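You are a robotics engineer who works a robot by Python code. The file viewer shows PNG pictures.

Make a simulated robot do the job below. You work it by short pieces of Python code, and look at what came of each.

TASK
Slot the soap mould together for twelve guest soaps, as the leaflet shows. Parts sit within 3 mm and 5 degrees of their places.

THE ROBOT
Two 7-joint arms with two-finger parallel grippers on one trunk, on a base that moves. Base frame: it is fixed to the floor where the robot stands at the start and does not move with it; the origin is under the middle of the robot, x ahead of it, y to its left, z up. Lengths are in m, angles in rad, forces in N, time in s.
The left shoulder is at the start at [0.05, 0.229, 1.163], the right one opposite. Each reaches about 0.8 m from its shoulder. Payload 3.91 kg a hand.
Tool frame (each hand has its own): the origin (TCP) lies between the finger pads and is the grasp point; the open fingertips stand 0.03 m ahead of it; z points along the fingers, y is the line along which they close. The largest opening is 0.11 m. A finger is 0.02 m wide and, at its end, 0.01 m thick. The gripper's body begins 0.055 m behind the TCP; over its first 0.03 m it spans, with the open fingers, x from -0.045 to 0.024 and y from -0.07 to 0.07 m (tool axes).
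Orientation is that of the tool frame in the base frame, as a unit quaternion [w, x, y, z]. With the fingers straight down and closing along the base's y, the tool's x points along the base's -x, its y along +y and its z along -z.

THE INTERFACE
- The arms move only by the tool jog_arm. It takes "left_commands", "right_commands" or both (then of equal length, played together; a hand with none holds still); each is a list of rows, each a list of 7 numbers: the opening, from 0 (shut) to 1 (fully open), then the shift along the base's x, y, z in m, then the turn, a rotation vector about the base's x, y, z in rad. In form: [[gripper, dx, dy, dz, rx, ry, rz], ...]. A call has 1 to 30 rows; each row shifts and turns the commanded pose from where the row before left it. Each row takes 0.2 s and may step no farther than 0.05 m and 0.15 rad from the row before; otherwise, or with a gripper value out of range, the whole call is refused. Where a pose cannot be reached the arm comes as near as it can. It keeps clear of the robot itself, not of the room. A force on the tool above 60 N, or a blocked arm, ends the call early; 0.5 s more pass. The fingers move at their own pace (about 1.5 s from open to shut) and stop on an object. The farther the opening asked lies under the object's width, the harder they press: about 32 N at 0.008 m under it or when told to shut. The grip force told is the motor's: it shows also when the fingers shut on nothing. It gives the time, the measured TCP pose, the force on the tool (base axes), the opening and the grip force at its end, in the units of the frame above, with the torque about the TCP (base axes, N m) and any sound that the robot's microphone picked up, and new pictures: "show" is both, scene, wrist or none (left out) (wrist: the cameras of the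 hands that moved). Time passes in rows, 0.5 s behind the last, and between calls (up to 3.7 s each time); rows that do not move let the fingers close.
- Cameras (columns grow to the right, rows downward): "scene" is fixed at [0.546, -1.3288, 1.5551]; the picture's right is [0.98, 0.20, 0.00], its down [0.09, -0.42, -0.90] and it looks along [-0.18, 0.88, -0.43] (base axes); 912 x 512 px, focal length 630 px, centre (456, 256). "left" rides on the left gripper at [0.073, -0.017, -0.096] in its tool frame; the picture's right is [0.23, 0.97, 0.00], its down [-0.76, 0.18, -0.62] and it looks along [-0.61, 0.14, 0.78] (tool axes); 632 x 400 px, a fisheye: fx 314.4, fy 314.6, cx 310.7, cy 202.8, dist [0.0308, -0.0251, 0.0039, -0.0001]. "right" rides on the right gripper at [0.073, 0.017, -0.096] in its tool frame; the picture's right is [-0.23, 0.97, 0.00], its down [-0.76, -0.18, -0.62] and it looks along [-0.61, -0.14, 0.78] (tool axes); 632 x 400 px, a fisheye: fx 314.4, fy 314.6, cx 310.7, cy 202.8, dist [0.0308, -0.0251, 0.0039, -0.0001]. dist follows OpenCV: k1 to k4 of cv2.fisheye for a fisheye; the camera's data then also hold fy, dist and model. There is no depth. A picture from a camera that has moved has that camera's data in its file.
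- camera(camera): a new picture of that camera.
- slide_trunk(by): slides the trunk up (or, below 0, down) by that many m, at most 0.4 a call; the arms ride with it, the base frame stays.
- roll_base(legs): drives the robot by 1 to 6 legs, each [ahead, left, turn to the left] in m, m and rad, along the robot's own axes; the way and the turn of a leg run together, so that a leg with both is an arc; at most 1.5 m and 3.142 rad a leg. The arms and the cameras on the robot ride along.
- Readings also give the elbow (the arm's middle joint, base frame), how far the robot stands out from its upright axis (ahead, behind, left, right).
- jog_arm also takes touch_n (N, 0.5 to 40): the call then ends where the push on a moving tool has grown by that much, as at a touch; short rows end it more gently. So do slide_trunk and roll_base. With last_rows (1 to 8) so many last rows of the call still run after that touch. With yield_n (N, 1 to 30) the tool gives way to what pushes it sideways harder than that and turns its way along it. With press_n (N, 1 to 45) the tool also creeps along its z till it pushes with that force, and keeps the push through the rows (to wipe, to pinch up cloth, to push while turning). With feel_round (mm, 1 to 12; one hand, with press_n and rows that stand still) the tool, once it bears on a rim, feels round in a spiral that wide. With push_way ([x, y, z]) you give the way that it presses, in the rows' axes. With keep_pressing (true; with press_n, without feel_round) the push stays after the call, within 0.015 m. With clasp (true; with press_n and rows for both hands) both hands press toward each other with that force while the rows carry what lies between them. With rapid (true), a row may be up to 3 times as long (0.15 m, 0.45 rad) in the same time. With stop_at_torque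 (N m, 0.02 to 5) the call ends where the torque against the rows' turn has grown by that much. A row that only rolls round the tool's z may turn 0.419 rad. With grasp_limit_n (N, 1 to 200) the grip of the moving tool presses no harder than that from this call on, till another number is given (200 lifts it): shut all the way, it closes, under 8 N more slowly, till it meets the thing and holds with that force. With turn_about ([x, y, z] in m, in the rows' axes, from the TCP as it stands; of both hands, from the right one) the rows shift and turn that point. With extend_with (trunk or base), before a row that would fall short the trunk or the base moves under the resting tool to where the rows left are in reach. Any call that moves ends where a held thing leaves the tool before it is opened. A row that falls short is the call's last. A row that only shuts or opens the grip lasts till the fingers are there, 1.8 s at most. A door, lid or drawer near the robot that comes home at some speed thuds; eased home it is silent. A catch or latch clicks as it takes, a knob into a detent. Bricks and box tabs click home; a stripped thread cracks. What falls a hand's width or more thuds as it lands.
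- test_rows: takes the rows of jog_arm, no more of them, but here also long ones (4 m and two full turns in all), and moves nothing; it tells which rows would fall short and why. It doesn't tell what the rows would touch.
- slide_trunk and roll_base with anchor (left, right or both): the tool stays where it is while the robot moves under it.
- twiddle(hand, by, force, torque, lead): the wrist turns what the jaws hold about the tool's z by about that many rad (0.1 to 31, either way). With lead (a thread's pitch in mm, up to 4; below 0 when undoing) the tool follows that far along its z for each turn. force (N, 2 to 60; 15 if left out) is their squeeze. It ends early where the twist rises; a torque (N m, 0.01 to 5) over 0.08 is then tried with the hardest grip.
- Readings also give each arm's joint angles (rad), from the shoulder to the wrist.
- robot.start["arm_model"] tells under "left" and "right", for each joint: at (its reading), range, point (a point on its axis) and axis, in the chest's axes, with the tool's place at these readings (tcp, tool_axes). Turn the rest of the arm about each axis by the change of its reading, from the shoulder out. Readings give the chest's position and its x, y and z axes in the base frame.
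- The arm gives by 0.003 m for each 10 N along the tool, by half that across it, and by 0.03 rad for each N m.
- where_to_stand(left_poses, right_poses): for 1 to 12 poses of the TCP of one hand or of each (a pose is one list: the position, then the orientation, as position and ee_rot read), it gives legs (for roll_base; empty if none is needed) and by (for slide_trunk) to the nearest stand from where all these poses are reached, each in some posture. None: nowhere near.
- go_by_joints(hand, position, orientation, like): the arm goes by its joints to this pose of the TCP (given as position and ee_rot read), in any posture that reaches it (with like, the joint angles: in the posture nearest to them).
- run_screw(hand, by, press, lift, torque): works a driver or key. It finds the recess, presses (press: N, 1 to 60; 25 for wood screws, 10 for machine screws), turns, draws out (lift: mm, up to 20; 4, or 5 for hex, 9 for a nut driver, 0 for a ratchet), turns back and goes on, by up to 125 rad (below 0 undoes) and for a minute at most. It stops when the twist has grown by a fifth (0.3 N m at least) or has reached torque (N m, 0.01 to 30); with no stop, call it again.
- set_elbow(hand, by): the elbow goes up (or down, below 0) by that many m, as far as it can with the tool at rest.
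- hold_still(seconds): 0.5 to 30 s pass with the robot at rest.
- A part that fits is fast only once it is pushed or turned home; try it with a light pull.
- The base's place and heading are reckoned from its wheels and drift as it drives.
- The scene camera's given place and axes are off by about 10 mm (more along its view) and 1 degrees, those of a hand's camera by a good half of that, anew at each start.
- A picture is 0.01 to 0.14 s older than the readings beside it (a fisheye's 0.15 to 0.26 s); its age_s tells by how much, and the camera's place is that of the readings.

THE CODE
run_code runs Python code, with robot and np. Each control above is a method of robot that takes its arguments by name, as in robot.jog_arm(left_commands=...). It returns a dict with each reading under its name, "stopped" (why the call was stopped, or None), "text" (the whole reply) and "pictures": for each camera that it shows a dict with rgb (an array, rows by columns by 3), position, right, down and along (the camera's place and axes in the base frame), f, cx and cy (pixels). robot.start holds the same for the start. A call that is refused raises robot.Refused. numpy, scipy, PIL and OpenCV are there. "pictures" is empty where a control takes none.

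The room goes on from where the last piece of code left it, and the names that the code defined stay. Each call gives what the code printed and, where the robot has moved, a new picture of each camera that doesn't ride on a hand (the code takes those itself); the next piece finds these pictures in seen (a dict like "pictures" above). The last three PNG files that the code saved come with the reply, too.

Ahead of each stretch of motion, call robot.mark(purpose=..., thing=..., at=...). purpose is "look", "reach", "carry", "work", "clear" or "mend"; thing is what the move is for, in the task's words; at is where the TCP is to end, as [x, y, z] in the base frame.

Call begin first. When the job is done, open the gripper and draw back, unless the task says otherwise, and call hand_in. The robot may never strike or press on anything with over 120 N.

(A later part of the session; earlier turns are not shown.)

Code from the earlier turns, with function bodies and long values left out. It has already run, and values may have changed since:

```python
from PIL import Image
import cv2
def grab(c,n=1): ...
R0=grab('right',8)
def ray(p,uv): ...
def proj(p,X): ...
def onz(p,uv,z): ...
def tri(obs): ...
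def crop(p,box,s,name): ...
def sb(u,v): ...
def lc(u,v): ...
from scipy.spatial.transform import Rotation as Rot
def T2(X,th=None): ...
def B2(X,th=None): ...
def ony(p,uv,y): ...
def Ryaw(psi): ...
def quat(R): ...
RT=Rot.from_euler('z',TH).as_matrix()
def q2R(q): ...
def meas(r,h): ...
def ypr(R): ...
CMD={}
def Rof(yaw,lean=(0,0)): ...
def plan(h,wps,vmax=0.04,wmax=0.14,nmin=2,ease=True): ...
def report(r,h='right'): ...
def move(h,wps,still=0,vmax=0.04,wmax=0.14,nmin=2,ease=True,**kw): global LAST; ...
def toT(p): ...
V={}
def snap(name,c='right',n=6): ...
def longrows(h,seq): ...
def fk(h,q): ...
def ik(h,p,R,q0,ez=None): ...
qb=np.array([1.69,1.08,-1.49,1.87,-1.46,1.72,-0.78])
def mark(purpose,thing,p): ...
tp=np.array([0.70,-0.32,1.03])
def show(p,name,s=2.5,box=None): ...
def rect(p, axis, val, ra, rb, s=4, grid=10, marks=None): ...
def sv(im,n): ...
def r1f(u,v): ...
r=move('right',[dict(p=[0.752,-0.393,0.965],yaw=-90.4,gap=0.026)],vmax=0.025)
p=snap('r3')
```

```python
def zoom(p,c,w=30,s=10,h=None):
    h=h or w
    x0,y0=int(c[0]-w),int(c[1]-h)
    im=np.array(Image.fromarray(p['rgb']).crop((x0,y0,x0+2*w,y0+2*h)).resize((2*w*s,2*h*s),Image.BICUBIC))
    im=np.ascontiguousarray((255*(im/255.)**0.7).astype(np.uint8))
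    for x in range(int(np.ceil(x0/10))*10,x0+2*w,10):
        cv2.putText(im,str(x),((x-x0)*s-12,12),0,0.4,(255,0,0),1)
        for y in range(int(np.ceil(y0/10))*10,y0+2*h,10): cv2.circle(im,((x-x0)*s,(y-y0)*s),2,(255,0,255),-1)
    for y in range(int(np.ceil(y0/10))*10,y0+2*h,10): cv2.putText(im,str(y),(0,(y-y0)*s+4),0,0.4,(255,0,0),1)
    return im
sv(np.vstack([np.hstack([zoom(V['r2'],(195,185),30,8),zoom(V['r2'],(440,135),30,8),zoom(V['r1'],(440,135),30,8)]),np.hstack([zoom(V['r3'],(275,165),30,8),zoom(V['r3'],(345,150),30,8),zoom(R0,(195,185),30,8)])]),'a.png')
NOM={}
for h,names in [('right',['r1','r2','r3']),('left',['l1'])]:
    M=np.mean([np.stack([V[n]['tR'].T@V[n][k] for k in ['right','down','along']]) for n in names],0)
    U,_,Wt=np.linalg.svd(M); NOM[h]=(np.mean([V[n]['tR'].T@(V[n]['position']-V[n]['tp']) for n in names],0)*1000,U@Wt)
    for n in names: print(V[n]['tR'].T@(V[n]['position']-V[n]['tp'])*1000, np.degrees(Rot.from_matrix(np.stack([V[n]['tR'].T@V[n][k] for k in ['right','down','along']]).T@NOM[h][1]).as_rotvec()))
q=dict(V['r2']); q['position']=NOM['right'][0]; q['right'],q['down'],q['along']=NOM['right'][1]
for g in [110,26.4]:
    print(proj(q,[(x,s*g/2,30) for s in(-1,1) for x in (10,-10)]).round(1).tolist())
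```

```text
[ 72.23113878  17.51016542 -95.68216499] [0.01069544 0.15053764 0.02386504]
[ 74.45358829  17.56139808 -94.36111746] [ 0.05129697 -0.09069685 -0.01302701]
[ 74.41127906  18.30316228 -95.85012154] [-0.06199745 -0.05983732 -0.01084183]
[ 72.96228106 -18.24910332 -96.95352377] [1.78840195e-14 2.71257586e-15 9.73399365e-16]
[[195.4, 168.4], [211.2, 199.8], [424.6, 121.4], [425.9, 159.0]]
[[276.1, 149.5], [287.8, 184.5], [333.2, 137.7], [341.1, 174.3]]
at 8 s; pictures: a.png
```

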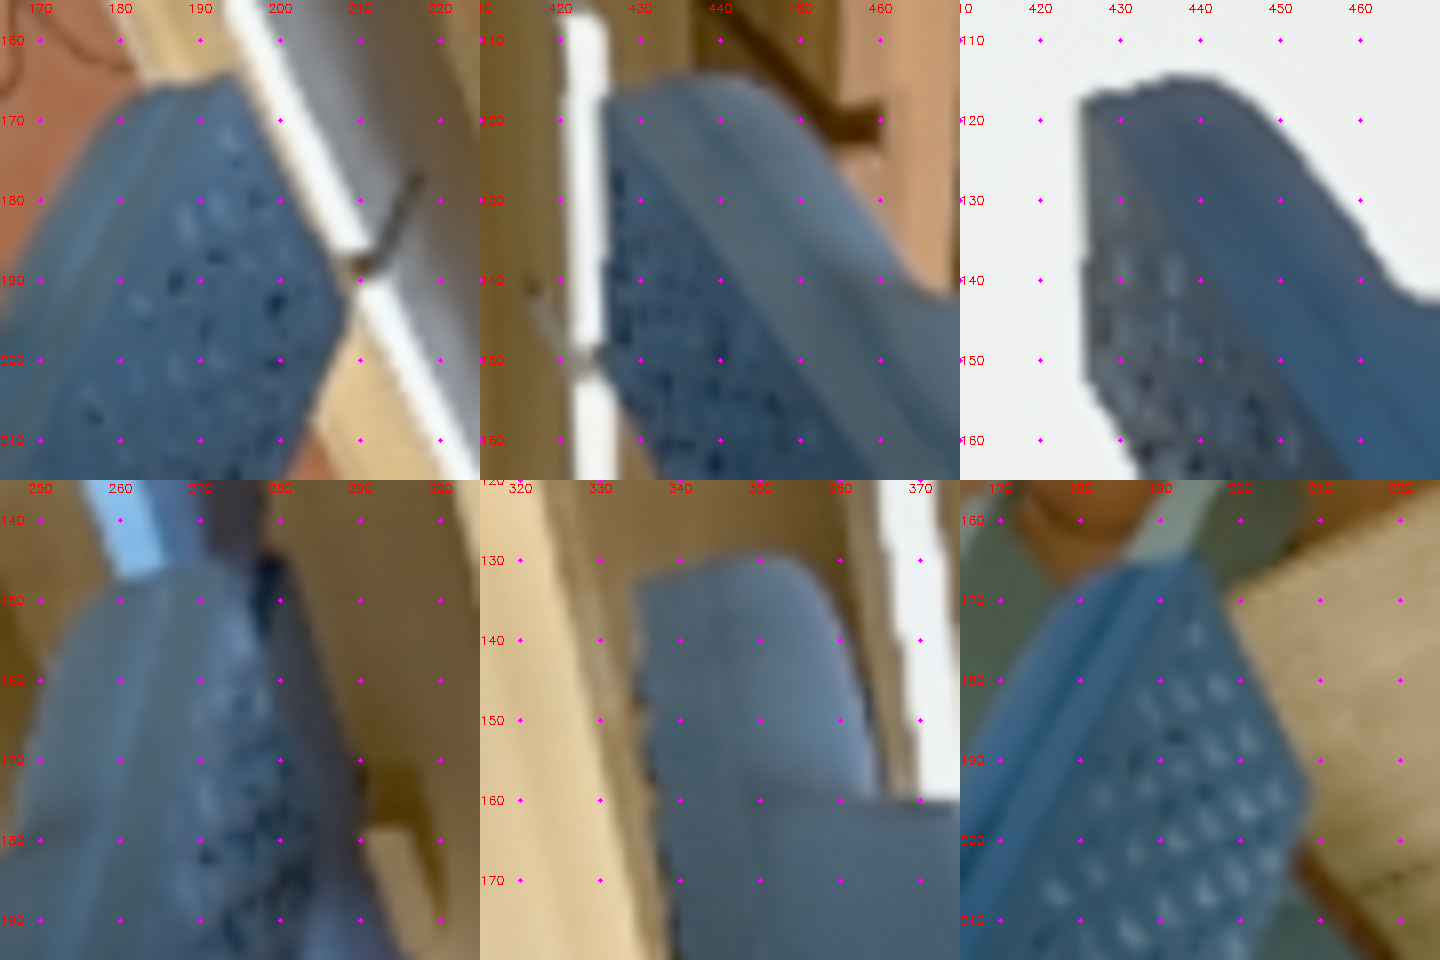

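```python
src=r'''
from scipy.ndimage import map_coordinates
class Track(dict):
    used=None
    def __getitem__(s,k):
        if s.used is not None: s.used.add(k)
        return dict.__getitem__(s,k)
def par(k,v,s): PR[k]=float(v); SG[k]=(float(v),float(s))
AX=['x','y','z','rx','ry','rz']
def par6(k,v,s):
    for a,x,y in zip(AX,v,s): par(k+'.'+a,x,y)
def get6(k): return np.array([PR[k+'.'+a] for a in AX])
def rv(d):
    d=np.radians(np.asarray(d,float)); return cv2.Rodrigues(d)[0]
def R6(a): return rv([a[3],a[4],0])@rv([0,0,a[5]])
def spec(kind):
    P=PR
    if kind=='l': return P['Ll'],P['tw'],P['Hw'],[(s*P['nl'],P['wn'],P['Hw']/2) for s in(-1,1)],True,[(s*P['pl'],P['wg'],P['dg']) for s in(-1,0,1)]
    if kind=='d': return P['Ld'],P['tw'],P['Hw'],[(s*P['nd'],P['wn'],P['Hw']/2) for s in(-1,1)],False,[(s*P['pd'],P['wg'],P['dg']) for s in(-1,1)]
    if kind=='w': return P['Lw'],P['ts'],P['Hs'],[(s*P['pl'],P['ws'],P['Hs']/2) for s in(-1,0,1)],True,[]
    if kind=='b': return P['Lb'],P['ts'],P['Hs'],[(s*P['pd'],P['ws'],P['Hs']/2) for s in(-1,1)],False,[]
def boxedges(b,bottom=False):
    (x0,y0,z0),(x1,y1,z1)=b; c=[(x0,y0),(x1,y0),(x1,y1),(x0,y1)]; E=[]
    for i in range(4):
        E.append((c[i]+(z1,),c[(i+1)%4]+(z1,)))
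        if bottom: E.append((c[i]+(z0,),c[(i+1)%4]+(z0,))); E.append((c[i]+(z0,),c[i]+(z1,)))
    return E
def geom(kind):
    E=[];B=[];W=[]
    if kind=='B':
        P=PR
        B.append(((-P['pu']/2,-P['pv']/2,0),(P['pu']/2,P['pv']/2,P['ph'])))
        B.append(((-P['bu']/2,-P['bv']/2,-P['bh']),(P['bu']/2,P['bv']/2,0)))
        for s in(-1,1):
            a,b=sorted([s*P['r0'],s*P['r1']]); B.append(((a,-P['rl']/2,0),(b,P['rl']/2,P['rh'])))
            for t in(-1,1):
                a,b=sorted([s*P['su0'],s*P['su1']]); c,d=sorted([t*P['sv0'],t*P['sv1']]); B.append(((a,c,0),(b,d,P['rh'])))
        for i,b in enumerate(B):
            e=boxedges(b,True); E+=e; W+=[(1.0 if i==0 else 0.5) if j%3==0 else 0.35 for j in range(len(e))]
        return np.array(E,float),np.array(B,float),np.array(W)
    L,T,H,N,top,G=spec(kind)
    def line(x,z,cuts,w):
        ys=[-L/2]+[y for c in sorted(cuts) for y in(c[0]-c[1]/2,c[0]+c[1]/2)]+[L/2]
        for i in range(0,len(ys),2): E.append(((x,ys[i],z),(x,ys[i+1],z))); W.append(w)
    def add(a,b,w): E.append((a,b)); W.append(w)
    for s in(-1,1):
        x=s*T/2; g=G if s<0 else []
        line(x,H,(N if top else [])+g,1); line(x,0,([] if top else N)+g,0.3)
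        for t in(-1,1): add((x,t*L/2,0),(x,t*L/2,H),0.5)
        for c,w,d in N:
            z0,z1=(H,H-d) if top else (0,d)
            for t in(-1,1): add((x,c+t*w/2,z0),(x,c+t*w/2,z1),0.3)
    for t in(-1,1):
        add((-T/2,t*L/2,H),(T/2,t*L/2,H),1.5)
        if top:
            for c,w,d in N: add((-T/2,c+t*w/2,H),(T/2,c+t*w/2,H),1.5)
        for c,w,d in G:
            add((-T/2,c+t*w/2,H),(-T/2+d,c+t*w/2,H),1.5); add((-T/2,c+t*w/2,4),(-T/2,c+t*w/2,H),0.5)
    for c,w,d in G: add((-T/2+d,c-w/2,H),(-T/2+d,c+w/2,H),1)
    cuts=sorted([(c,w,d,'n') for c,w,d in N]+[(c,w,d,'g') for c,w,d in G]); y=-L/2
    for c,w,d,k in cuts:
        B.append(((-T/2,y,0),(T/2,c-w/2,H))); y=c+w/2
        if k=='g': B.append(((-T/2+d,c-w/2-.5,0),(T/2,y+.5,H)))
        else: B.append(((-T/2,c-w/2-.5,0 if top else d),(T/2,y+.5,H-d if top else H)))
    B.append(((-T/2,y,0),(T/2,L/2,H)))
    return np.array(E,float),np.array(B,float),np.array(W)
def toolpose(n):
    v=V[n]; a=get6('V'+v.get('same',n)); return v['p0']+a[:3], rv(a[3:])@v['R0']
def cam(n):
    v=V[n]; h=v['cam']; p,R=toolpose(n); a=get6('C'+h); q=dict(v)
    q['position']=p+R@(NOM[h][0]+a[:3]); M=(R@rv(a[3:])@NOM[h][1].T).T
    q['right'],q['down'],q['along']=M; return q
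def camm(n):
    q=cam(n); q['position']=q['position']/1000; return q
def ppose(key,n=None):
    a=get6(key); p=a[:3].copy(); R=R6(a); st=key.split('_')[1]
    if st[0]=='r': p[2]+=PR['zr']
    if st[0]=='m':
        b=get6(V[n]['base'] if n else BASE[0]); Rb=R6(b); p=b[:3]+Rb@p; R=Rb@R
    if st[0]=='h':
        tp,tR=toolpose(V[n].get('rview',n)); F=tR@Ryaw(-np.pi/2).T; p=tp+F@p; R=F@R
    return p,R
def hit(c,X,B,eps=0.2):
    d=X-c; out=np.zeros(len(X),bool); d=np.where(np.abs(d)<1e-9,1e-9,d)
    for lo,hi in B:
        t0=(lo+eps-c)/d; t1=(hi-eps-c)/d
        a=np.minimum(t0,t1).max(1); b=np.maximum(t0,t1).min(1)
        out|=(a<b)&(a<1)&(b>0)
    return out
def gripboxes(g,own):
    B=[((-46,-72,-90 if own else -200),(26,72,-52))]
    if not own: B.append(((0,-25,-150),(100,45,-75)))
    for s in(-1,1):
        for (x,t,z0,z1) in[(12.5,13,0,32),(12.5,18,-60,9),(16,25,-60,-42)]:
            a,b=sorted([s*(g/2-0.8),s*(g/2+t)]); B.append(((-x,a,z0),(x,b,z1)))
    return np.array(B,float)
def samples(n,step=4):
    q=cam(n); v=V[n]; S={}; G={k:(geom(k[0]),ppose(k,n)) for k in v['parts']}
    for k,((E,B,W),(p,R)) in G.items():
        Ew=E@R.T+p; uv=proj(q,Ew); ln=np.linalg.norm(uv[:,1]-uv[:,0],axis=1); I=[];Tt=[]
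        for i,l in enumerate(ln):
            if l<4: continue
            m=max(1,int((l-4)/step)); tt=(2+(l-4)*(np.arange(m)+.5)/m)/l; I+=[i]*m; Tt+=list(tt)
        if not I: continue
        I=np.array(I); Tt=np.array(Tt); X=Ew[I,0]+(Ew[I,1]-Ew[I,0])*Tt[:,None]
        u=proj(q,X); t=proj(q,X+(Ew[I,1]-Ew[I,0])*1e-3)-u; t/=np.linalg.norm(t,axis=1,keepdims=True)
        ok=(u[:,0]>6)&(u[:,0]<626)&(u[:,1]>4)&(u[:,1]<394)&(np.hypot(u[:,0]-311,u[:,1]-203)<335)
        ok&=u[:,1]<(283-(u[:,0]-95)*62/435 if v['cam']=='right' else 240+(u[:,0]-70)*60/460)
        for k2,((E2,B2,W2),(p2,R2)) in G.items():
            if ok.any(): ok[ok]=~hit((q['position']-p2)@R2,(X[ok]-p2)@R2,B2)
        for m in {n,v.get('rview',n)}:
            tp,tR=toolpose(m)
            if ok.any(): ok[ok]=~hit((q['position']-tp)@tR,(X[ok]-tp)@tR,gripboxes(V[m]['gap']*1000,m==n),0)
        if ok.any(): S[k]=dict(I=I[ok],T=Tt[ok],u=u[ok],t=t[ok],w=W[I[ok]])
    return S
def measure(n,rad=3,thr=6):
    S=samples(n); img=V[n]['rgb'].astype(float); o=np.arange(-rad-1,rad+1.01,0.25); M={}
    AU=np.vstack([s['u'] for s in S.values()]); AT=np.vstack([s['t'] for s in S.values()])
    for k,s in S.items():
        if k in V[n].get('skip',[]): continue
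        nr=np.stack([-s['t'][:,1],s['t'][:,0]],1)
        P_=s['u'][:,None,None]+nr[:,None,None]*o[None,:,None,None]+s['t'][:,None,None]*np.array([-1.5,-.5,.5,1.5])[None,None,:,None]-0.5
        pr=np.stack([map_coordinates(img[...,c],[P_[...,1],P_[...,0]],order=1,mode='nearest').mean(2) for c in range(3)],-1)
        g=np.linalg.norm(pr[:,6:]-pr[:,:-6],axis=2)/1.5/1.7; oo=o[3:-3]
        lm=np.zeros_like(g,bool); lm[:,1:-1]=(g[:,1:-1]>=g[:,:-2])&(g[:,1:-1]>g[:,2:])
        sc=g*lm*np.exp(-0.5*(oo/(rad*0.8))**2); j=sc.argmax(1).clip(1,len(oo)-2); a=np.arange(len(j))
        den=g[a,j-1]-2*g[a,j]+g[a,j+1]; off=oo[j]+0.125*(g[a,j-1]-g[a,j+1])/np.where(np.abs(den)<1e-9,-1,den)
        ok=(g[a,j]>thr)&lm[a,j]
        D=AU[None]-s['u'][:,None]; dn=np.abs((D*nr[:,None]).sum(2)); dt=np.abs((D*s['t'][:,None]).sum(2))
        amb=((dn>0.3)&(dn<2.2)&(dt<2.5)&(np.abs(s['t']@AT.T)>0.95)).any(1)
        w=s['w']*np.minimum(1,g[a,j]/20)*np.where(amb,0.3,1)
        if ok.any(): M[k]=dict(I=s['I'][ok],T=s['T'][ok],n=nr[ok],m=(s['u']+nr*off[:,None])[ok],w=w[ok])
    V[n]['M']=M
def res_part(n,k):
    q=cam(n); m=V[n]['M'][k]; E=geom(k[0])[0]; p,R=ppose(k,n)
    X=(E[m['I'],0]+(E[m['I'],1]-E[m['I'],0])*m['T'][:,None])@R.T+p
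    return ((proj(q,X)-m['m'])*m['n']).sum(1)
def solve(views,iters=3,c=0.7,free=None):
    blocks=[((lambda n=n,k=k:res_part(n,k)),V[n]['M'][k]['w']/0.7,True) for n in views for k in V[n].get('M',{})]
    blocks+=[(f,1.0,False) for f in EXTRA.values()]
    keys=[k for k in PR if SG[k][1]>0 and (free is None or free(k))]; ix={k:i for i,k in enumerate(keys)}
    for it in range(iters):
        A=np.diag([1/SG[k][1]**2 for k in keys]); b=np.array([(SG[k][0]-PR[k])/SG[k][1]**2 for k in keys])
        for f,w,rob in blocks:
            PR.used=set(); r=f(); us=[k for k in PR.used if k in ix]; PR.used=None
            if not us: continue
            ww=w/np.sqrt(1+(r/c)**2) if rob else np.ones(len(r))
            J=np.zeros((len(r),len(us)))
            for j,k in enumerate(us):
                x=PR[k]; PR[k]=x+1e-3; J[:,j]=(f()-r)/1e-3; PR[k]=x
            J*=ww[:,None]; ii=[ix[k] for k in us]; A[np.ix_(ii,ii)]+=J.T@J; b[ii]-=J.T@(r*ww)
        d=np.linalg.solve(A,b)
        for k in keys: PR[k]=PR[k]+d[ix[k]]
    C=np.linalg.inv(A)
    for k in keys: SD[k]=np.sqrt(C[ix[k],ix[k]])
def overlay(n,s=2.5,box=(0,0,632,320),meas_=False):
    im=np.array(Image.fromarray(V[n]['rgb']).crop(box).resize((int((box[2]-box[0])*s),int((box[3]-box[1])*s)),Image.BICUBIC))
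    for k,m in samples(n,3).items():
        for u in m['u']: cv2.circle(im,tuple(int(x) for x in((u-box[:2])*s-.5)*16),16,(255,0,0),-1,cv2.LINE_AA,4)
    if meas_:
        for k,m in V[n]['M'].items():
            for u in m['m']: cv2.circle(im,tuple(int(x) for x in((u-box[:2])*s-.5)*16),16,(0,255,0),-1,cv2.LINE_AA,4)
    return im
def addview(n,parts=None,usecmd=True):
    v=V[n]; h=v['cam']; M=np.stack([v[k] for k in['right','down','along']]); U,_,Wt=np.linalg.svd(M.T@NOM[h][1]); Rc=U@Wt
    pc=v['position']*1000-Rc@NOM[h][0]
    v['p0']=(pc+v['tp']*1000)/2; v['R0']=Rot.from_matrix([Rc,v['tR']]).mean().as_matrix()
    v['parts']=list(parts or STATE.values()); v['base']=BASE[0]
    par6('V'+n,[0]*6,[.5,.5,.5,.1,.1,.1])
    print(n,'pose',v['p0'].round(1),ypr(v['R0']).round(2),'cam-read',(pc-v['tp']*1000).round(1),'mean-cmd',(v['p0']-v['cmd']['p']*1000).round(1))
def pt(n,k,loc,uv,s=1.0):
    def f():
        p,R=ppose(k,n); return (proj(cam(n),p+R@np.array(loc(PR) if callable(loc) else loc,float))-uv)/s
    return f
def P6(k): print(k,get6(k).round(2),'+-',np.array([SD.get(k+'.'+a,0) for a in AX]).round(2))
def stats(views):
    for n in views:
        print(n,{k:(len(V[n]['M'][k]['w']),round(float(np.median(np.abs(res_part(n,k)))),2)) for k in V[n]['M']})
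'''
open('ba.py','w').write(src); exec(src)
np.set_printoptions(suppress=True,linewidth=160)
PR=Track(); SG={}; SD={}; EXTRA={}; BASE=['B_w']
NOM['right']=(np.array([73.2,17.2,-95.8]),NOM['right'][1]); NOM['left']=(np.array([73.2,-17.2,-95.8]),NOM['right'][1]*np.array([[-1,1,-1],[1,-1,1],[1,-1,1]]))
for k,v,s in [('Ll',244,5),('Ld',226,5),('tw',14,1),('Hw',50,4),('nl',91,3),('nd',87,3),('wn',15,1),('pl',43,2),('pd',27.3,2),('wg',4.6,1),('dg',4.5,1),('Lw',178,4),('Lb',170,4),('ts',4,1),('Hs',40,4),('ws',4.6,1),('zr',846,8),
 ('pu',160,4),('pv',168,4),('ph',4,1),('bu',232,6),('bv',266,6),('bh',12,2),('r0',95,3),('r1',103,3),('rl',130,8),('rh',5,2),('su0',78,3),('su1',96,3),('sv0',123,3),('sv1',131,3)]: par(k,v,s)
for h in['left','right']: par6('C'+h,[0]*6,[4,4,4,.6,.6,.6])
STATE={'B':'B_w'}
par6('B_w',[697,-70,860,0,0,-0.5],[20,20,20,.05,.05,3])
for i,k in enumerate(['w1','d1','b1','l1','b2','l2','w2','d2','b3']):
    par6(k+'_r',[588+33.3*i,-393,0,0,0,-0.8],[10,10,.05,.05,.7,2]); STATE[k]=k+'_r'
for n in['r1','r2','r3','l1']: addview(n)
par('fx0',10,0.5); par('fx1',-10,0.5); par('fz',30,0.5); par('fg',0,0.5)
def fing():
    a=get6('Cright'); q=dict(V['r2']); q['position']=NOM['right'][0]+a[:3]; q['right'],q['down'],q['along']=(rv(a[3:])@NOM['right'][1].T).T
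    o=[('fx0',-55,(194.2,163.9)),('fx1',-55,(209,194)),('fx0',55,(424.8,117.2)),('fx1',55,(425.5,152.5)),('fx0',-13.2,(275,144.8)),('fx0',13.2,(334,132.4))]
    return np.r_[np.concatenate([(proj(q,[PR[x],y+np.sign(y)*PR['fg'],PR['fz']])-uv)/0.6 for x,y,uv in o]),(PR['fx0']+PR['fx1'])/0.3]
EXTRA['fing']=fing
end=lambda k,s:(lambda P:(0,s*P['L'+k[0]]/2,P['Hs']))
for k,a,b in [('w1+',(738,1427),(433,261)),('w1-',(979,1358),(606,630)),('b1+',(717,1334),(622,219)),('b1-',(936,1280),(746,604)),('b2+',(693,1251),(833,171)),('w2+',(665,1181),(1048,125)),('b3+',(653,1122),(1237,125))]:
    s=1 if k[2]=='+' else -1
    EXTRA['t'+k+'1']=pt('r1',k[:2]+'_r',end(k,s),r1f(*a)); EXTRA['t'+k+'2']=pt('r2',k[:2]+'_r',end(k,s),np.array(b)/2.5)
for k,b in [('w1+',(119,190)),('w1-',(387,639)),('b1+',(290,105)),('b2-',(733,580)),('b3-',(1163,506))]:
    EXTRA['t'+k+'3']=pt('r3',k[:2]+'_r',end(k,1 if k[2]=='+' else -1),np.array(b)/2.5)
gr=lambda s,p:(lambda P:(-P['tw']/2+P['dg']/2,s*P[p],P['Hw']))
for n,k,s,b in [('r2','l2',1,(947,285)),('r2','l2',0,(959,400)),('r2','l2',-1,(967,499)),('r3','l2',1,(714,139)),('r3','l2',0,(761,317)),('r3','l2',-1,(798,465)),('r2','l1',1,(741,322)),('r2','l1',-1,(794,527)),('r3','l1',1,(437,220)),('r3','l1',0,(505,377)),('r3','d2',1,(1032,154)),('r3','d2',-1,(1046,368)),('r2','d2',1,(1143,301)),('r2','d1',1,(570,405)),('r2','d1',-1,(616,523))]:
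    EXTRA[f't{n}{k}{s}']=pt(n,k+'_r',gr(s,'p'+k[0]),np.array(b)/2.5)
pc_=lambda a,b:(lambda P:(a*P['pu']/2,b*P['pv']/2,P['ph']))
for n,a,b,uv in [('r1',-1,1,r1f(277,1467)),('r1',-1,-1,r1f(510,1440)),('r1',1,-1,r1f(487,1242)),('l1',1,1,r1f(783,1432)),('l1',1,-1,r1f(1068,1464))]:
    EXTRA[f't{n}B{a}{b}']=pt(n,'B_w',pc_(a,b),uv)
solve([],5)
def dims(): print({k:round(PR[k],2) for k in PR if '.' not in k})
dims(); P6('Cright'); P6('B_w'); P6('l2_r')
sv(overlay('r1'),'a.png'); sv(overlay('r2'),'b.png'); sv(overlay('l1',4,(0,0,350,150)),'c.png')
```

```text
r1 pose [ 557.8 -233.9 1172.8] [-0.19  0.11  0.06] cam-read [ 0.7  0.3 -0.3] mean-cmd [ 0.4  0.1 -0.2]
r2 pose [ 700.5 -320.2 1030. ] [-90.1    0.1   -0.15] cam-read [ 0.3  1.1 -1.3] mean-cmd [ 0.5 -0.2  0. ]
r3 pose [ 754.5 -393.2  966.1] [-90.58  -0.08   0.22] cam-read [1.2 1.1 0.1] mean-cmd [ 2.5 -0.2  1.1]
l1 pose [ 742.2   80.2 1088.5] [-0.09  0.02 -0.02] cam-read [ 0.3 -1.4  1.1] mean-cmd [ 0.1 -0.7  0.6]
{'Ll': np.float64(244.0), 'Ld': np.float64(226.0), 'tw': np.float64(14.01), 'Hw': np.float64(47.43), 'nl': np.float64(91.0), 'nd': np.float64(87.0), 'wn': np.float64(15.0), 'pl': np.float64(44.22), 'pd': np.float64(27.66), 'wg': np.float64(4.6), 'dg': np.float64(4.49), 'Lw': np.float64(181.23), 'Lb': np.float64(172.33), 'ts': np.float64(4.0), 'Hs': np.float64(42.25), 'ws': np.float64(4.6), 'zr': np.float64(844.71), 'pu': np.float64(159.82), 'pv': np.float64(171.28), 'ph': np.float64(4.01), 'bu': np.float64(232.0), 'bv': np.float64(266.0), 'bh': np.float64(12.0), 'r0': np.float64(95.0), 'r1': np.float64(103.0), 'rl': np.float64(130.0), 'rh': np.float64(5.0), 'su0': np.float64(78.0), 'su1': np.float64(96.0), 'sv0': np.float64(123.0), 'sv1': np.float64(131.0), 'fx0': np.float64(9.58), 'fx1': np.float64(-9.5), 'fz': np.float64(30.01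), 'fg': np.float64(0.56)}
Cright [-2.01  0.84 -1.77  0.18  0.31 -0.08] +- [0.65 0.47 0.82 0.16 0.2  0.14]
B_w [696.63 -74.14 864.93  -0.    -0.    -0.35] +- [2.78 1.96 5.26 0.05 0.05 0.42]
l2_r [ 754.47 -397.28   -0.      0.     -0.01   -1.1 ] +- [1.05 1.06 0.05 0.05 0.7  0.47]
at 8 s; pictures: a.png, b.png, c.png
```

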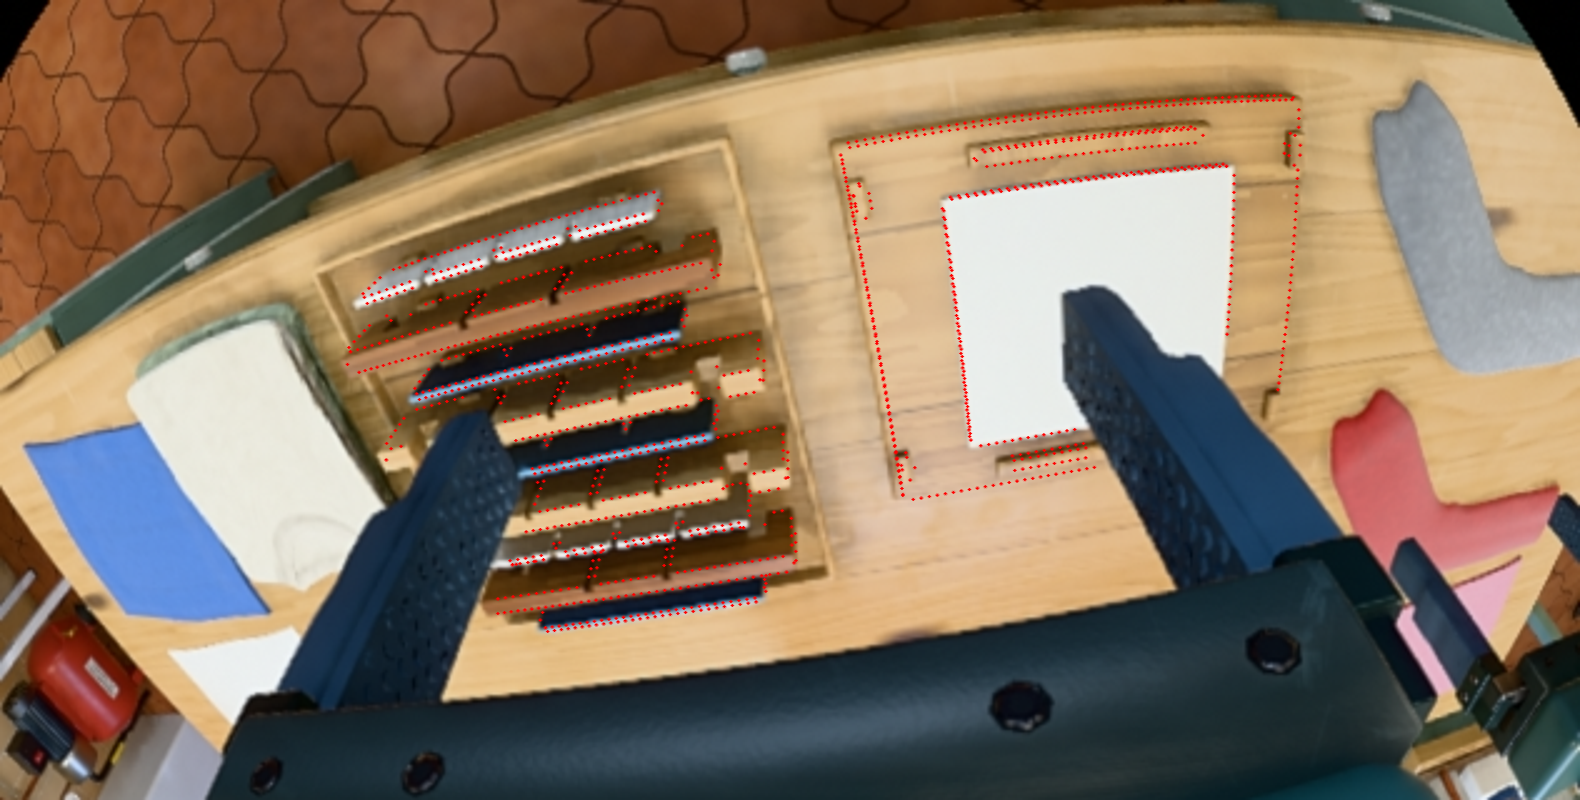

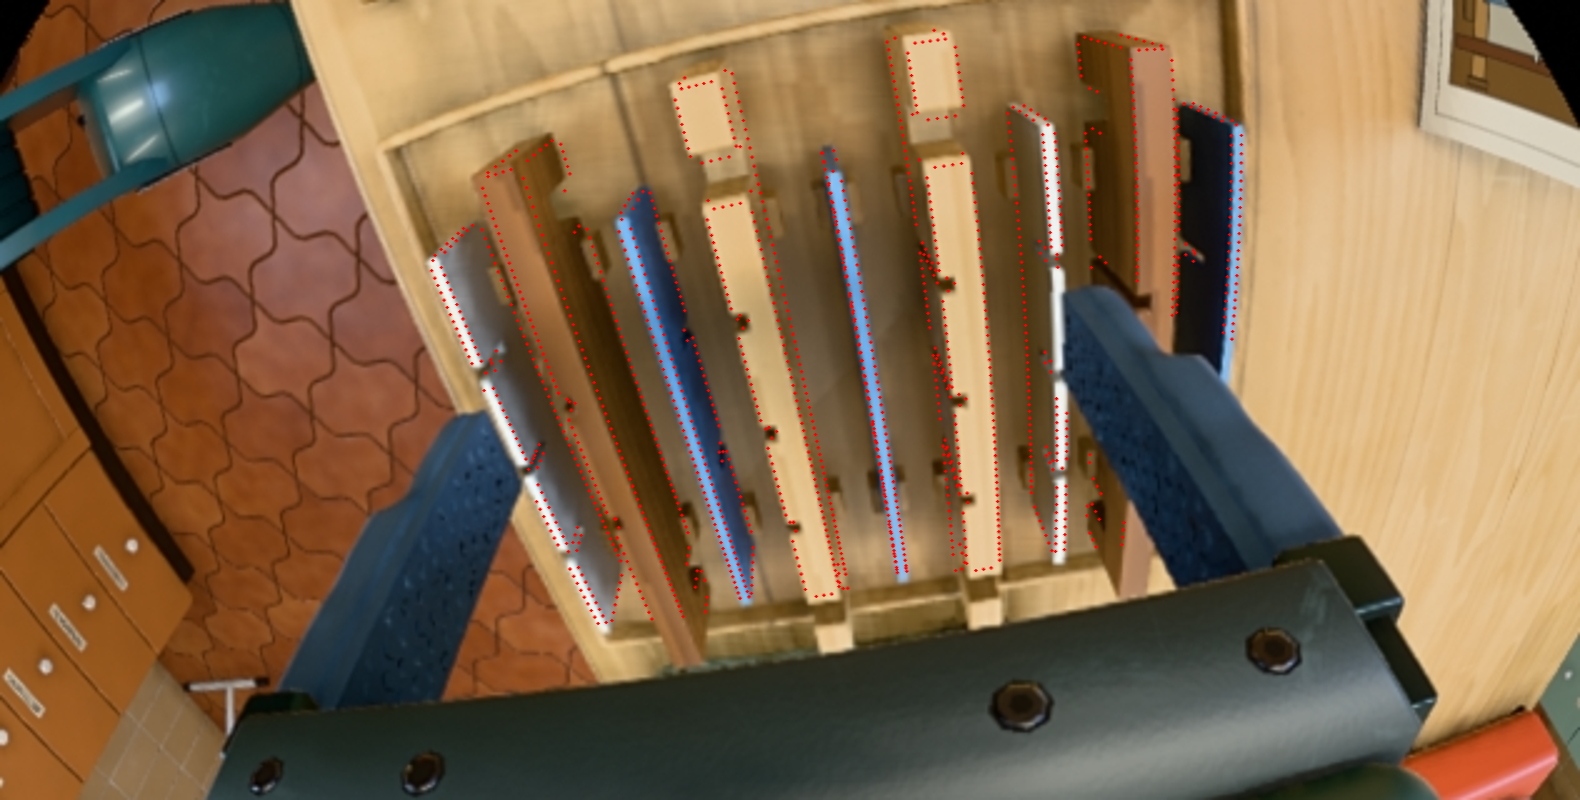

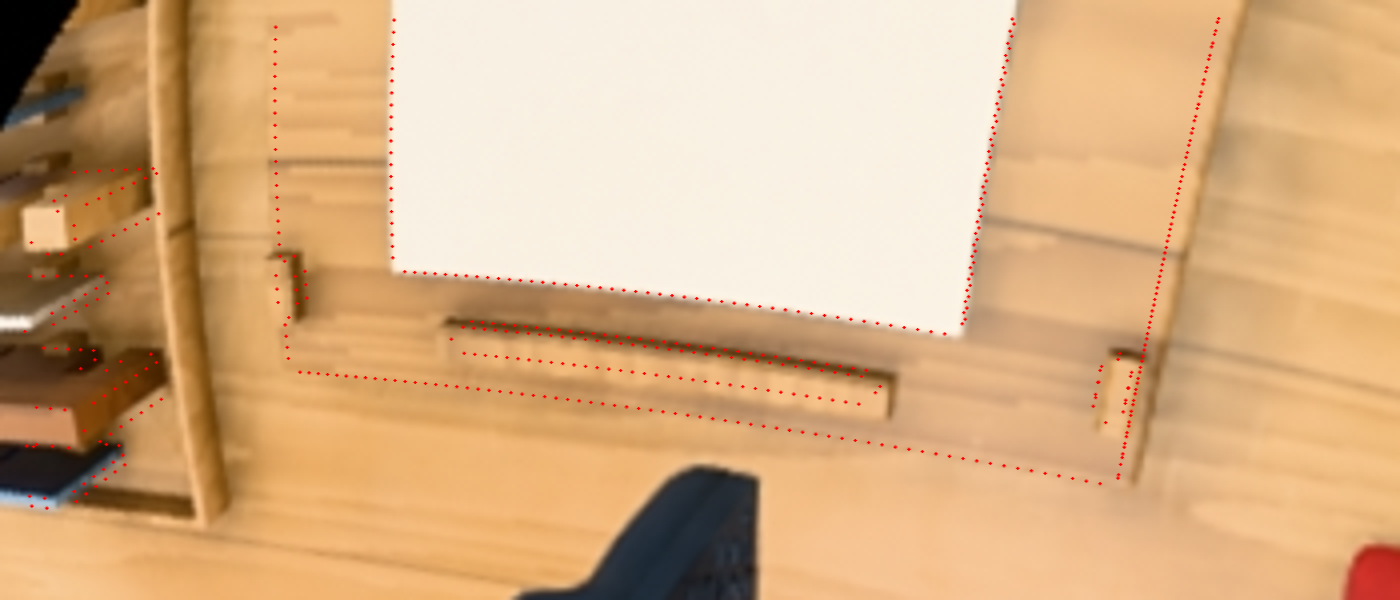

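```python
src=src.replace("B=[((-46,-72,-90 if own else -200),(26,72,-52))]","B=[((-46,-72,-90),(23,72,-56)) if own else ((-46,-72,-200),(26,72,-52))]"); exec(src)
for k,v,s in [('nl',93.5,2),('Ll',247,4),('bv',274,4),('rl',138,4),('sv0',125.5,2),('sv1',134,2),('r1',105,2),('nd',88,2),('Ld',228,4)]: par(k,v,s)
V['l1']['skip']=[k for k in V['l1']['parts'] if k[:2] in('w1','d1','b1')]
VS=['r1','r2','r3','l1']
import time; t0=time.time()
for rad in[4,3,2,2]:
    for n in VS: measure(n,rad)
    solve(VS,2,c=rad/3)
    if rad==3:
        for k in [k for k in EXTRA if k[0]=='t']: del EXTRA[k]
def dims(): print({k:float(round(PR[k],2)) for k in PR if '.' not in k})
dims()
for k in['Cright','Cleft']+list(STATE.values())+['V'+n for n in VS]: P6(k)
stats(VS); print(time.time()-t0)
sv(overlay('r3'),'a.png'); sv(overlay('r2',4,(160,0,520,280)),'b.png')
```

```text
{'Ll': 247.74, 'Ld': 227.53, 'tw': 14.04, 'Hw': 48.77, 'nl': 93.42, 'nd': 88.06, 'wn': 15.12, 'pl': 44.14, 'pd': 27.82, 'wg': 4.91, 'dg': 4.94, 'Lw': 181.16, 'Lb': 172.18, 'ts': 4.22, 'Hs': 42.8, 'ws': 4.63, 'zr': 844.65, 'pu': 161.78, 'pv': 172.14, 'ph': 4.37, 'bu': 234.73, 'bv': 274.43, 'bh': 11.74, 'r0': 96.26, 'r1': 107.22, 'rl': 137.61, 'rh': 4.92, 'su0': 78.02, 'su1': 96.12, 'sv0': 126.39, 'sv1': 132.96, 'fx0': 9.57, 'fx1': -9.51, 'fz': 29.98, 'fg': 0.56}
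Cright [-1.93  0.38 -1.82  0.02  0.27 -0.14] +- [0.45 0.3  0.77 0.09 0.09 0.13]
Cleft [-0.53 -1.8   2.86 -0.3  -0.38  0.32] +- [2.34 2.15 1.77 0.29 0.37 0.24]
B_w [698.87 -72.17 862.44   0.     0.    -0.59] +- [0.95 0.77 1.55 0.05 0.05 0.21]
w1_r [ 585.32 -394.34   -0.01   -0.     -0.     -0.8 ] +- [0.55 0.59 0.05 0.05 0.49 0.16]
d1_r [ 619.21 -395.02    0.     -0.     -0.21   -0.78] +- [0.49 0.54 0.05 0.05 0.35 0.15]
b1_r [ 652.81 -395.92    0.01   -0.     -0.05   -0.81] +- [0.51 0.59 0.05 0.05 0.46 0.15]
l1_r [ 686.65 -395.97    0.     -0.01   -0.06   -0.8 ] +- [0.49 0.51 0.05 0.05 0.39 0.15]
b2_r [ 720.57 -396.91   -0.     -0.     -0.1    -0.76] +- [0.47 0.6  0.05 0.05 0.36 0.14]
l2_r [ 754.7  -396.82    0.      0.01   -0.33   -0.73] +- [0.53 0.55 0.05 0.05 0.39 0.14]
w2_r [ 788.47 -397.28    0.     -0.01    0.02   -0.71] +- [0.59 0.59 0.05 0.05 0.49 0.16]
d2_r [ 822.1  -397.72   -0.01   -0.      0.42   -0.8 ] +- [0.61 0.63 0.05 0.05 0.38 0.15]
b3_r [ 856.56 -398.85   -0.     -0.     -0.02   -0.78] +- [0.68 0.75 0.05 0.05 0.42 0.16]
Vr1 [-0.15 -0.1   0.01 -0.   -0.06 -0.07] +- [0.46 0.45 0.44 0.08 0.08 0.07]
Vr2 [ 0.35 -0.5  -0.55  0.19  0.06  0.11] +- [0.35 0.35 0.34 0.08 0.07 0.06]
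Vr3 [-0.19  0.71  0.59 -0.1  -0.05 -0.06] +- [0.39 0.38 0.37 0.07 0.07 0.07]
Vl1 [ 0.01 -0.03 -0.04  0.01 -0.01 -0.01] +- [0.5 0.5 0.5 0.1 0.1 0.1]
r1 {'B_w': (413, 0.52), 'w1_r': (86, 0.19), 'd1_r': (99, 0.14), 'b1_r': (82, 0.23), 'l1_r': (74, 0.23), 'b2_r': (45, 0.32), 'l2_r': (68, 0.32), 'w2_r': (44, 0.46), 'd2_r': (78, 0.25), 'b3_r': (40, 0.51)}
r2 {'w1_r': (107, 0.13), 'd1_r': (148, 0.15), 'b1_r': (124, 0.09), 'l1_r': (144, 0.13), 'b2_r': (125, 0.14), 'l2_r': (163, 0.21), 'w2_r': (90, 0.22), 'd2_r': (92, 0.17), 'b3_r': (71, 0.16)}
r3 {'w1_r': (119, 0.11), 'd1_r': (155, 0.07), 'b1_r': (122, 0.06), 'l1_r': (120, 0.17), 'b2_r': (125, 0.09), 'l2_r': (139, 0.09), 'w2_r': (95, 0.16), 'd2_r': (157, 0.22), 'b3_r': (154, 0.14)}
l1 {'B_w': (285, 0.27), 'l2_r': (13, 0.25), 'w2_r': (10, 0.06), 'd2_r': (18, 0.18), 'b3_r': (12, 0.13)}
2.8274974822998047
at 8 s; pictures: a.png, b.png
```

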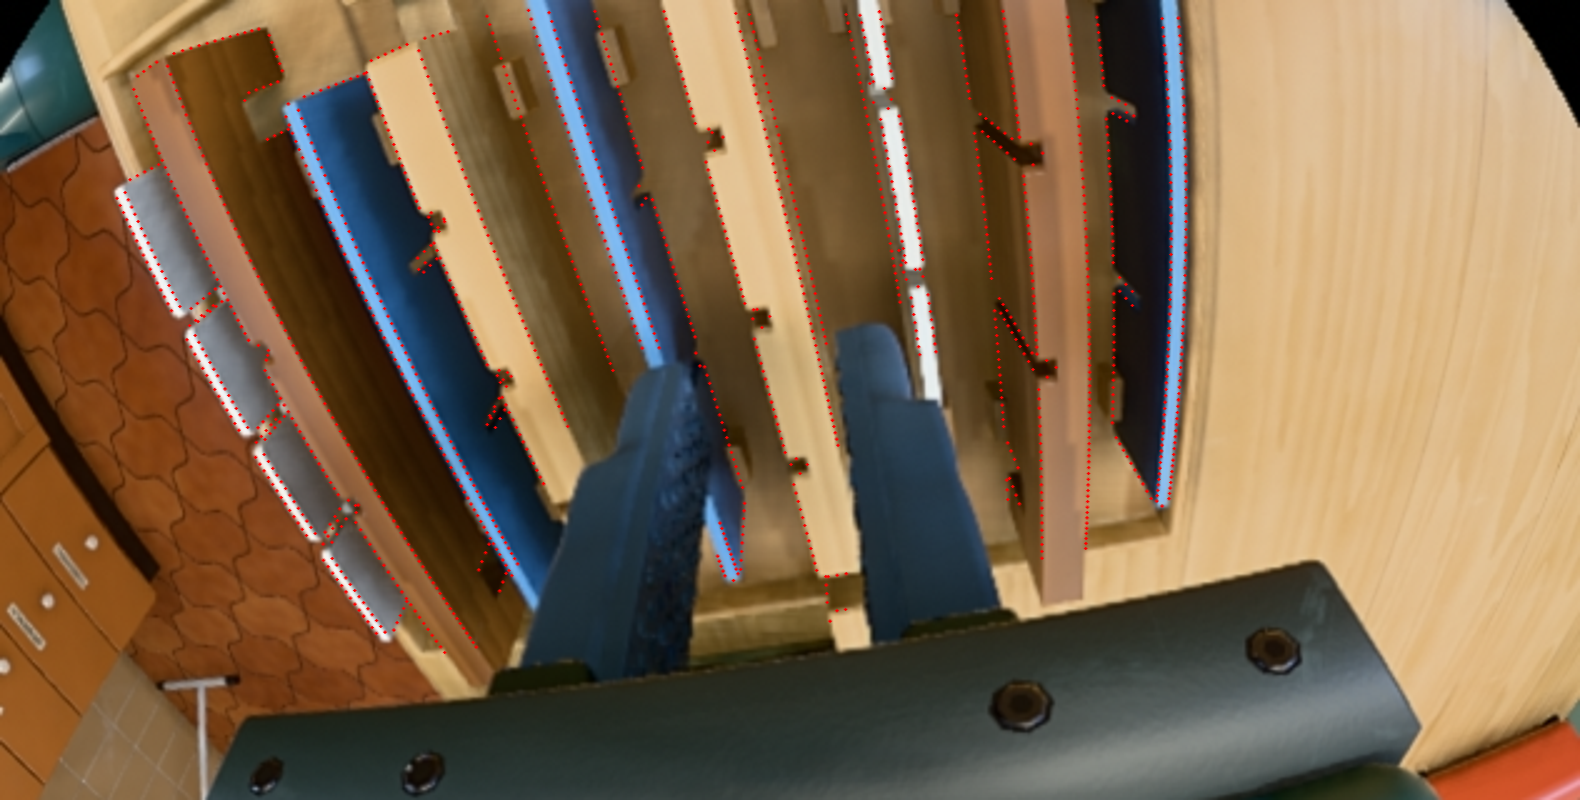

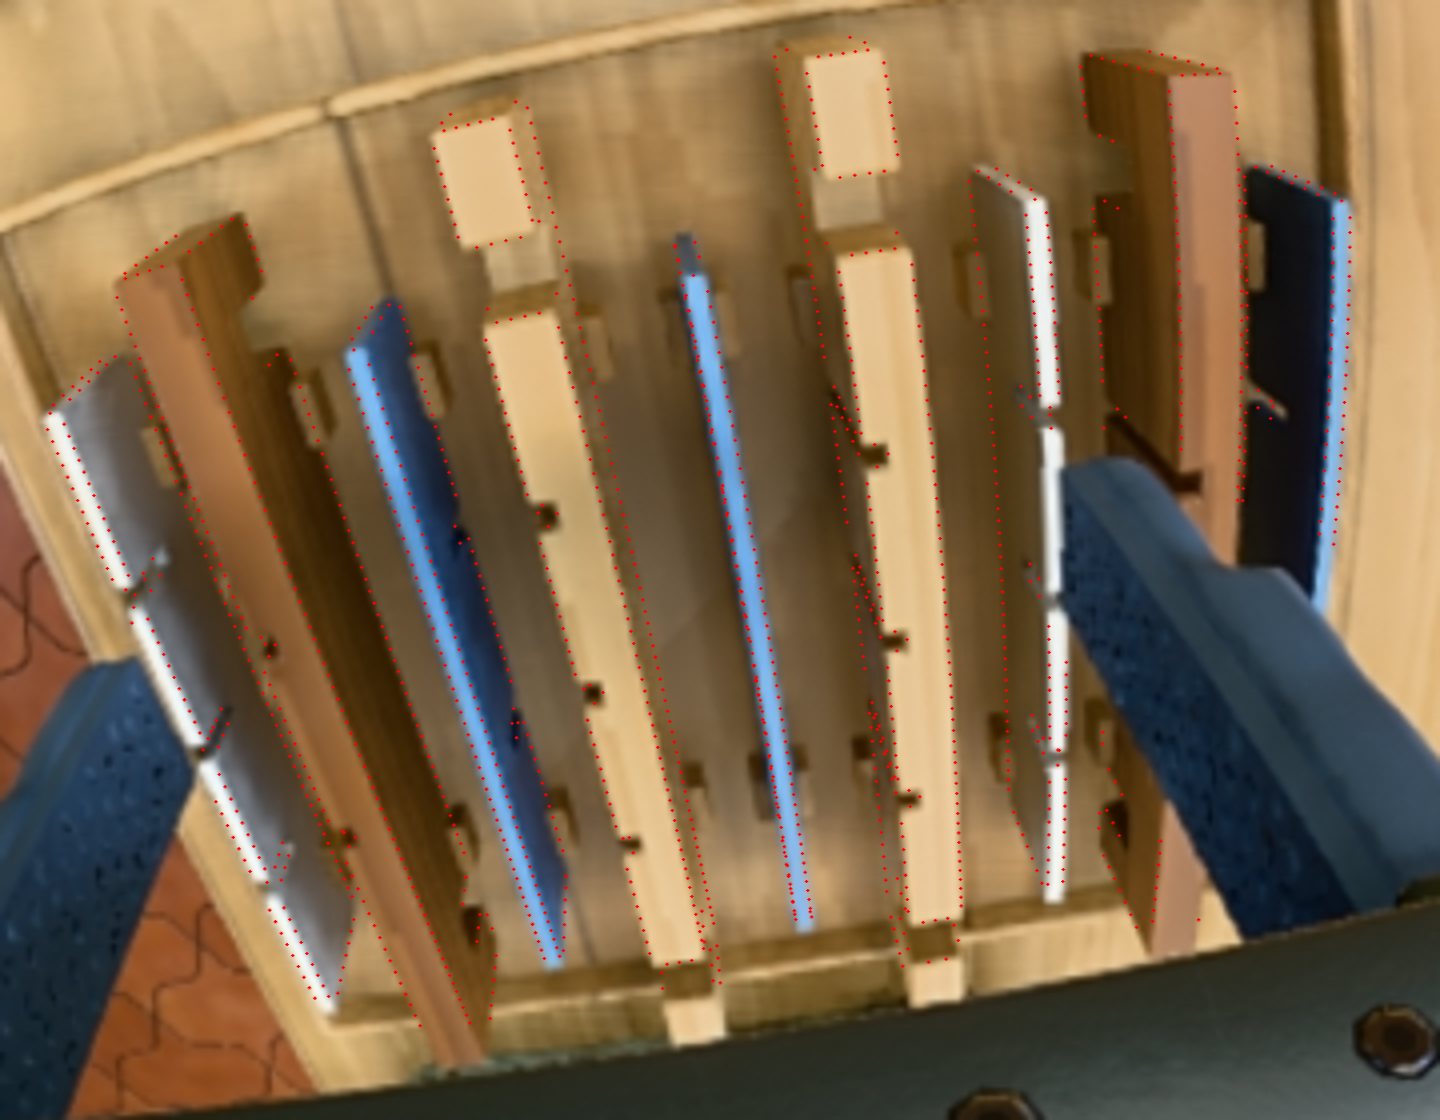

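```python
def sync(n):
    p,R=toolpose(n); a=ypr(R); c=CMD[V[n]['cam']]
    c['p']=p/1000; c['yaw']=(a[0]-c['yaw']+180)%360-180+c['yaw']
sync('r3')
tg=np.array([0.7547,-0.3968,0.899])
mark('reach','light side wall',tg)
r=move('right',[dict(p=[tg[0],tg[1],0.935],yaw=-90.77,gap=0.024),dict(p=tg)],vmax=0.02)
e=meas(r,'right')[0]-tg
if not r['stopped'] and abs(e[0])<0.002:
    r=move('right',[dict(gap=0.0)],nmin=1,ease=False)
p=snap('r4'); show(p,'a.png',2.5,(0,0,632,320)); addview('r4')
```

```text
right p [ 752.4 -396.5  897.3] -cmd [-2.3  0.3 -1.7] yaw,lean [-90.59  -0.14   0.18] cmdyaw -90.77 F [-0.5 -0.4 -0.6] T [0.01 0.04 0.02] gap 0.0234 gf 0.1 
  J [1.386, 1.051, -1.548, 1.56, -1.663, 1.436, -1.052] chest [0.268, 0.0294, 1.1613] stopped None [("right joints allow a turn about the tool's z of", [4.014, -1.92])]
r4 pose [ 752.8 -396.3  897.1] [-90.56  -0.17   0.13] cam-read [ 0.7  0.5 -0.4] mean-cmd [-1.9  0.5 -1.9]
at 10 s; pictures: scene, a.png
```

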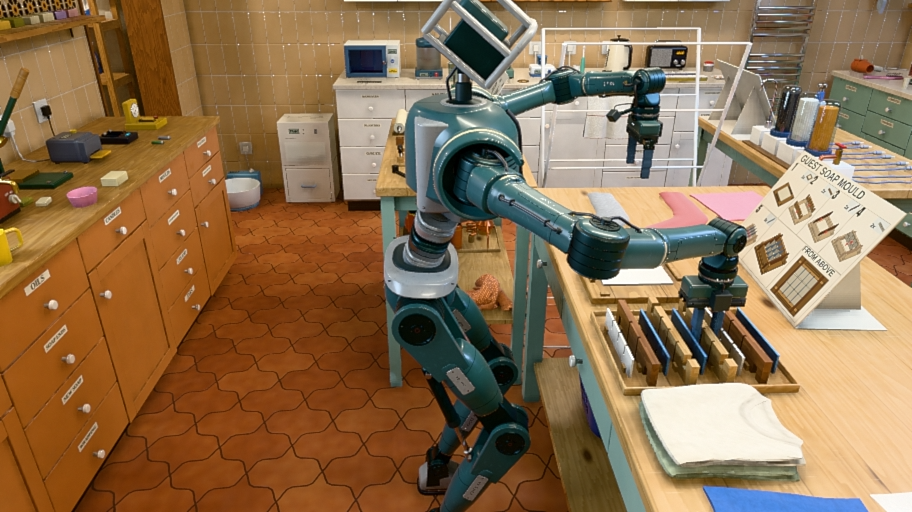

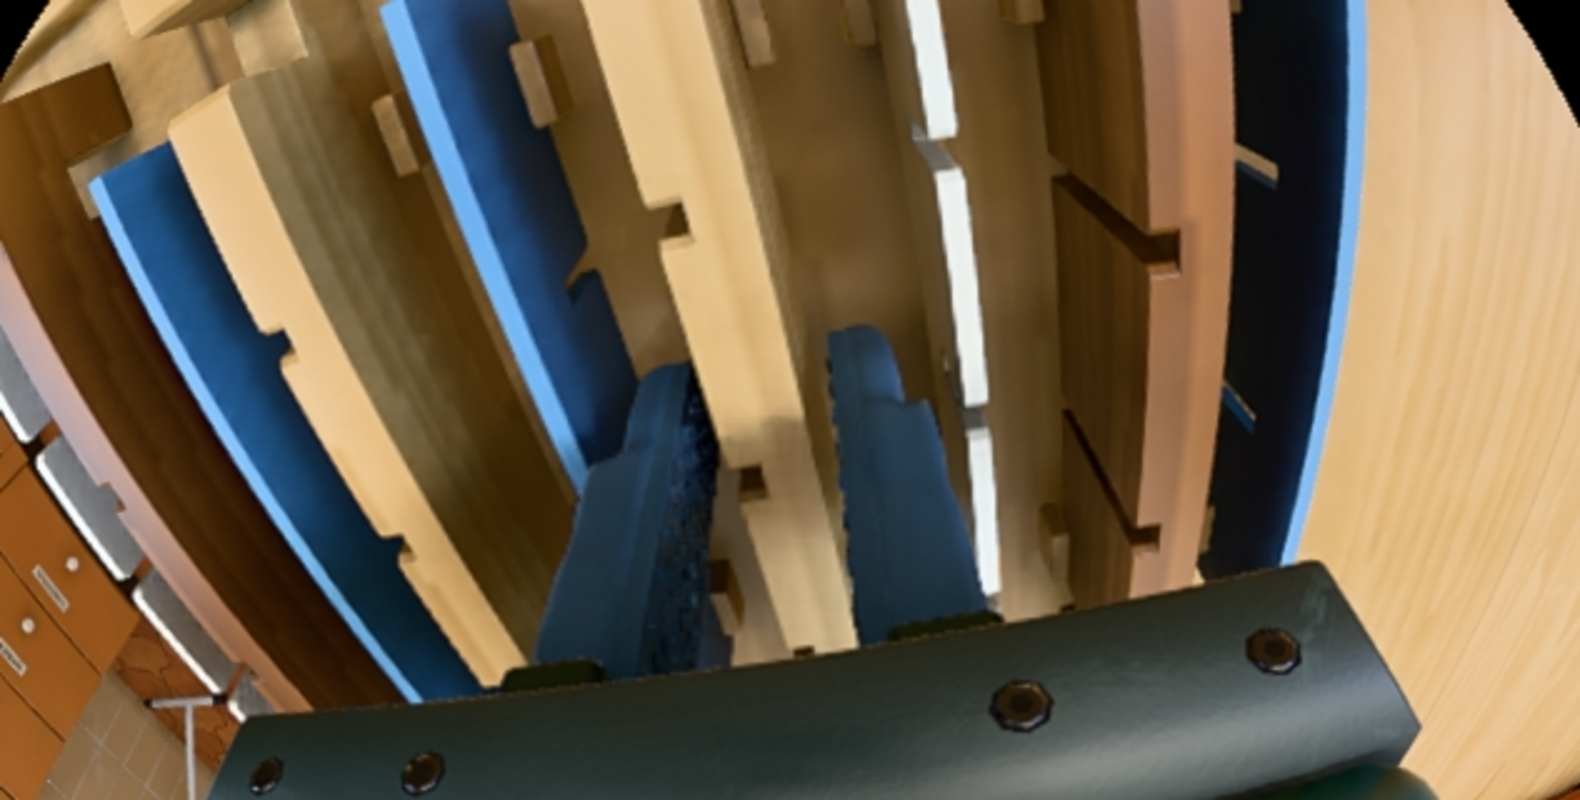

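```python
def fitview(n,extra=(),rads=(6,4,2),full=True):
    for rad in rads:
        measure(n,rad); solve([n],2,c=rad/3,free=lambda k:k.split('.')[0] in(['V'+n]+list(extra)))
    if n not in VS: VS.append(n)
    if full:
        solve(VS,1); measure(n,2); solve(VS,2)
    p,R=toolpose(n); print(n,'tool',p.round(2),ypr(R).round(2),'-cmd',(p-V[n]['cmd']['p']*1000).round(2)); stats([n])
fitview('r4'); dims(); P6('Cright'); P6('l2_r')
sv(np.hstack([zoom(V['r4'],(270,90),25,10),zoom(V['r4'],(375,62),25,10),zoom(V['r4'],(455,95),25,10)]),'a.png')
sv(np.vstack([rect(camm('r4'),'u',PR['b2_r.x']+2,(-400,-300),(835,900),12),rect(camm('r4'),'u',PR['d2_r.x']-7,(-440,-340),(835,900),12)]),'b.png')
```

```text
r4 tool [ 753.51 -395.86  897.43] [-90.63  -0.24   0.11] -cmd [-1.19  0.94 -1.57]
r4 {'w1_r': (79, 0.21), 'd1_r': (109, 0.07), 'b1_r': (114, 0.08), 'l1_r': (181, 0.12), 'b2_r': (102, 0.09), 'l2_r': (133, 0.22), 'w2_r': (101, 0.17), 'd2_r': (190, 0.22), 'b3_r': (127, 0.18)}
{'Ll': 247.56, 'Ld': 227.27, 'tw': 14.0, 'Hw': 49.0, 'nl': 93.08, 'nd': 87.88, 'wn': 14.83, 'pl': 44.08, 'pd': 27.74, 'wg': 4.8, 'dg': 4.98, 'Lw': 181.08, 'Lb': 172.03, 'ts': 4.12, 'Hs': 43.02, 'ws': 4.66, 'zr': 844.22, 'pu': 161.86, 'pv': 172.29, 'ph': 4.37, 'bu': 234.86, 'bv': 274.64, 'bh': 11.72, 'r0': 96.31, 'r1': 107.28, 'rl': 137.62, 'rh': 4.93, 'su0': 78.03, 'su1': 96.12, 'sv0': 126.48, 'sv1': 133.06, 'fx0': 9.58, 'fx1': -9.51, 'fz': 29.97, 'fg': 0.59}
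Cright [-2.01  0.48 -2.    0.01  0.33 -0.07] +- [0.42 0.27 0.77 0.07 0.08 0.12]
l2_r [ 754.59 -396.79   -0.     -0.02   -0.61   -0.83] +- [0.45 0.47 0.05 0.05 0.36 0.13]
at 10 s; pictures: a.png, b.png
```

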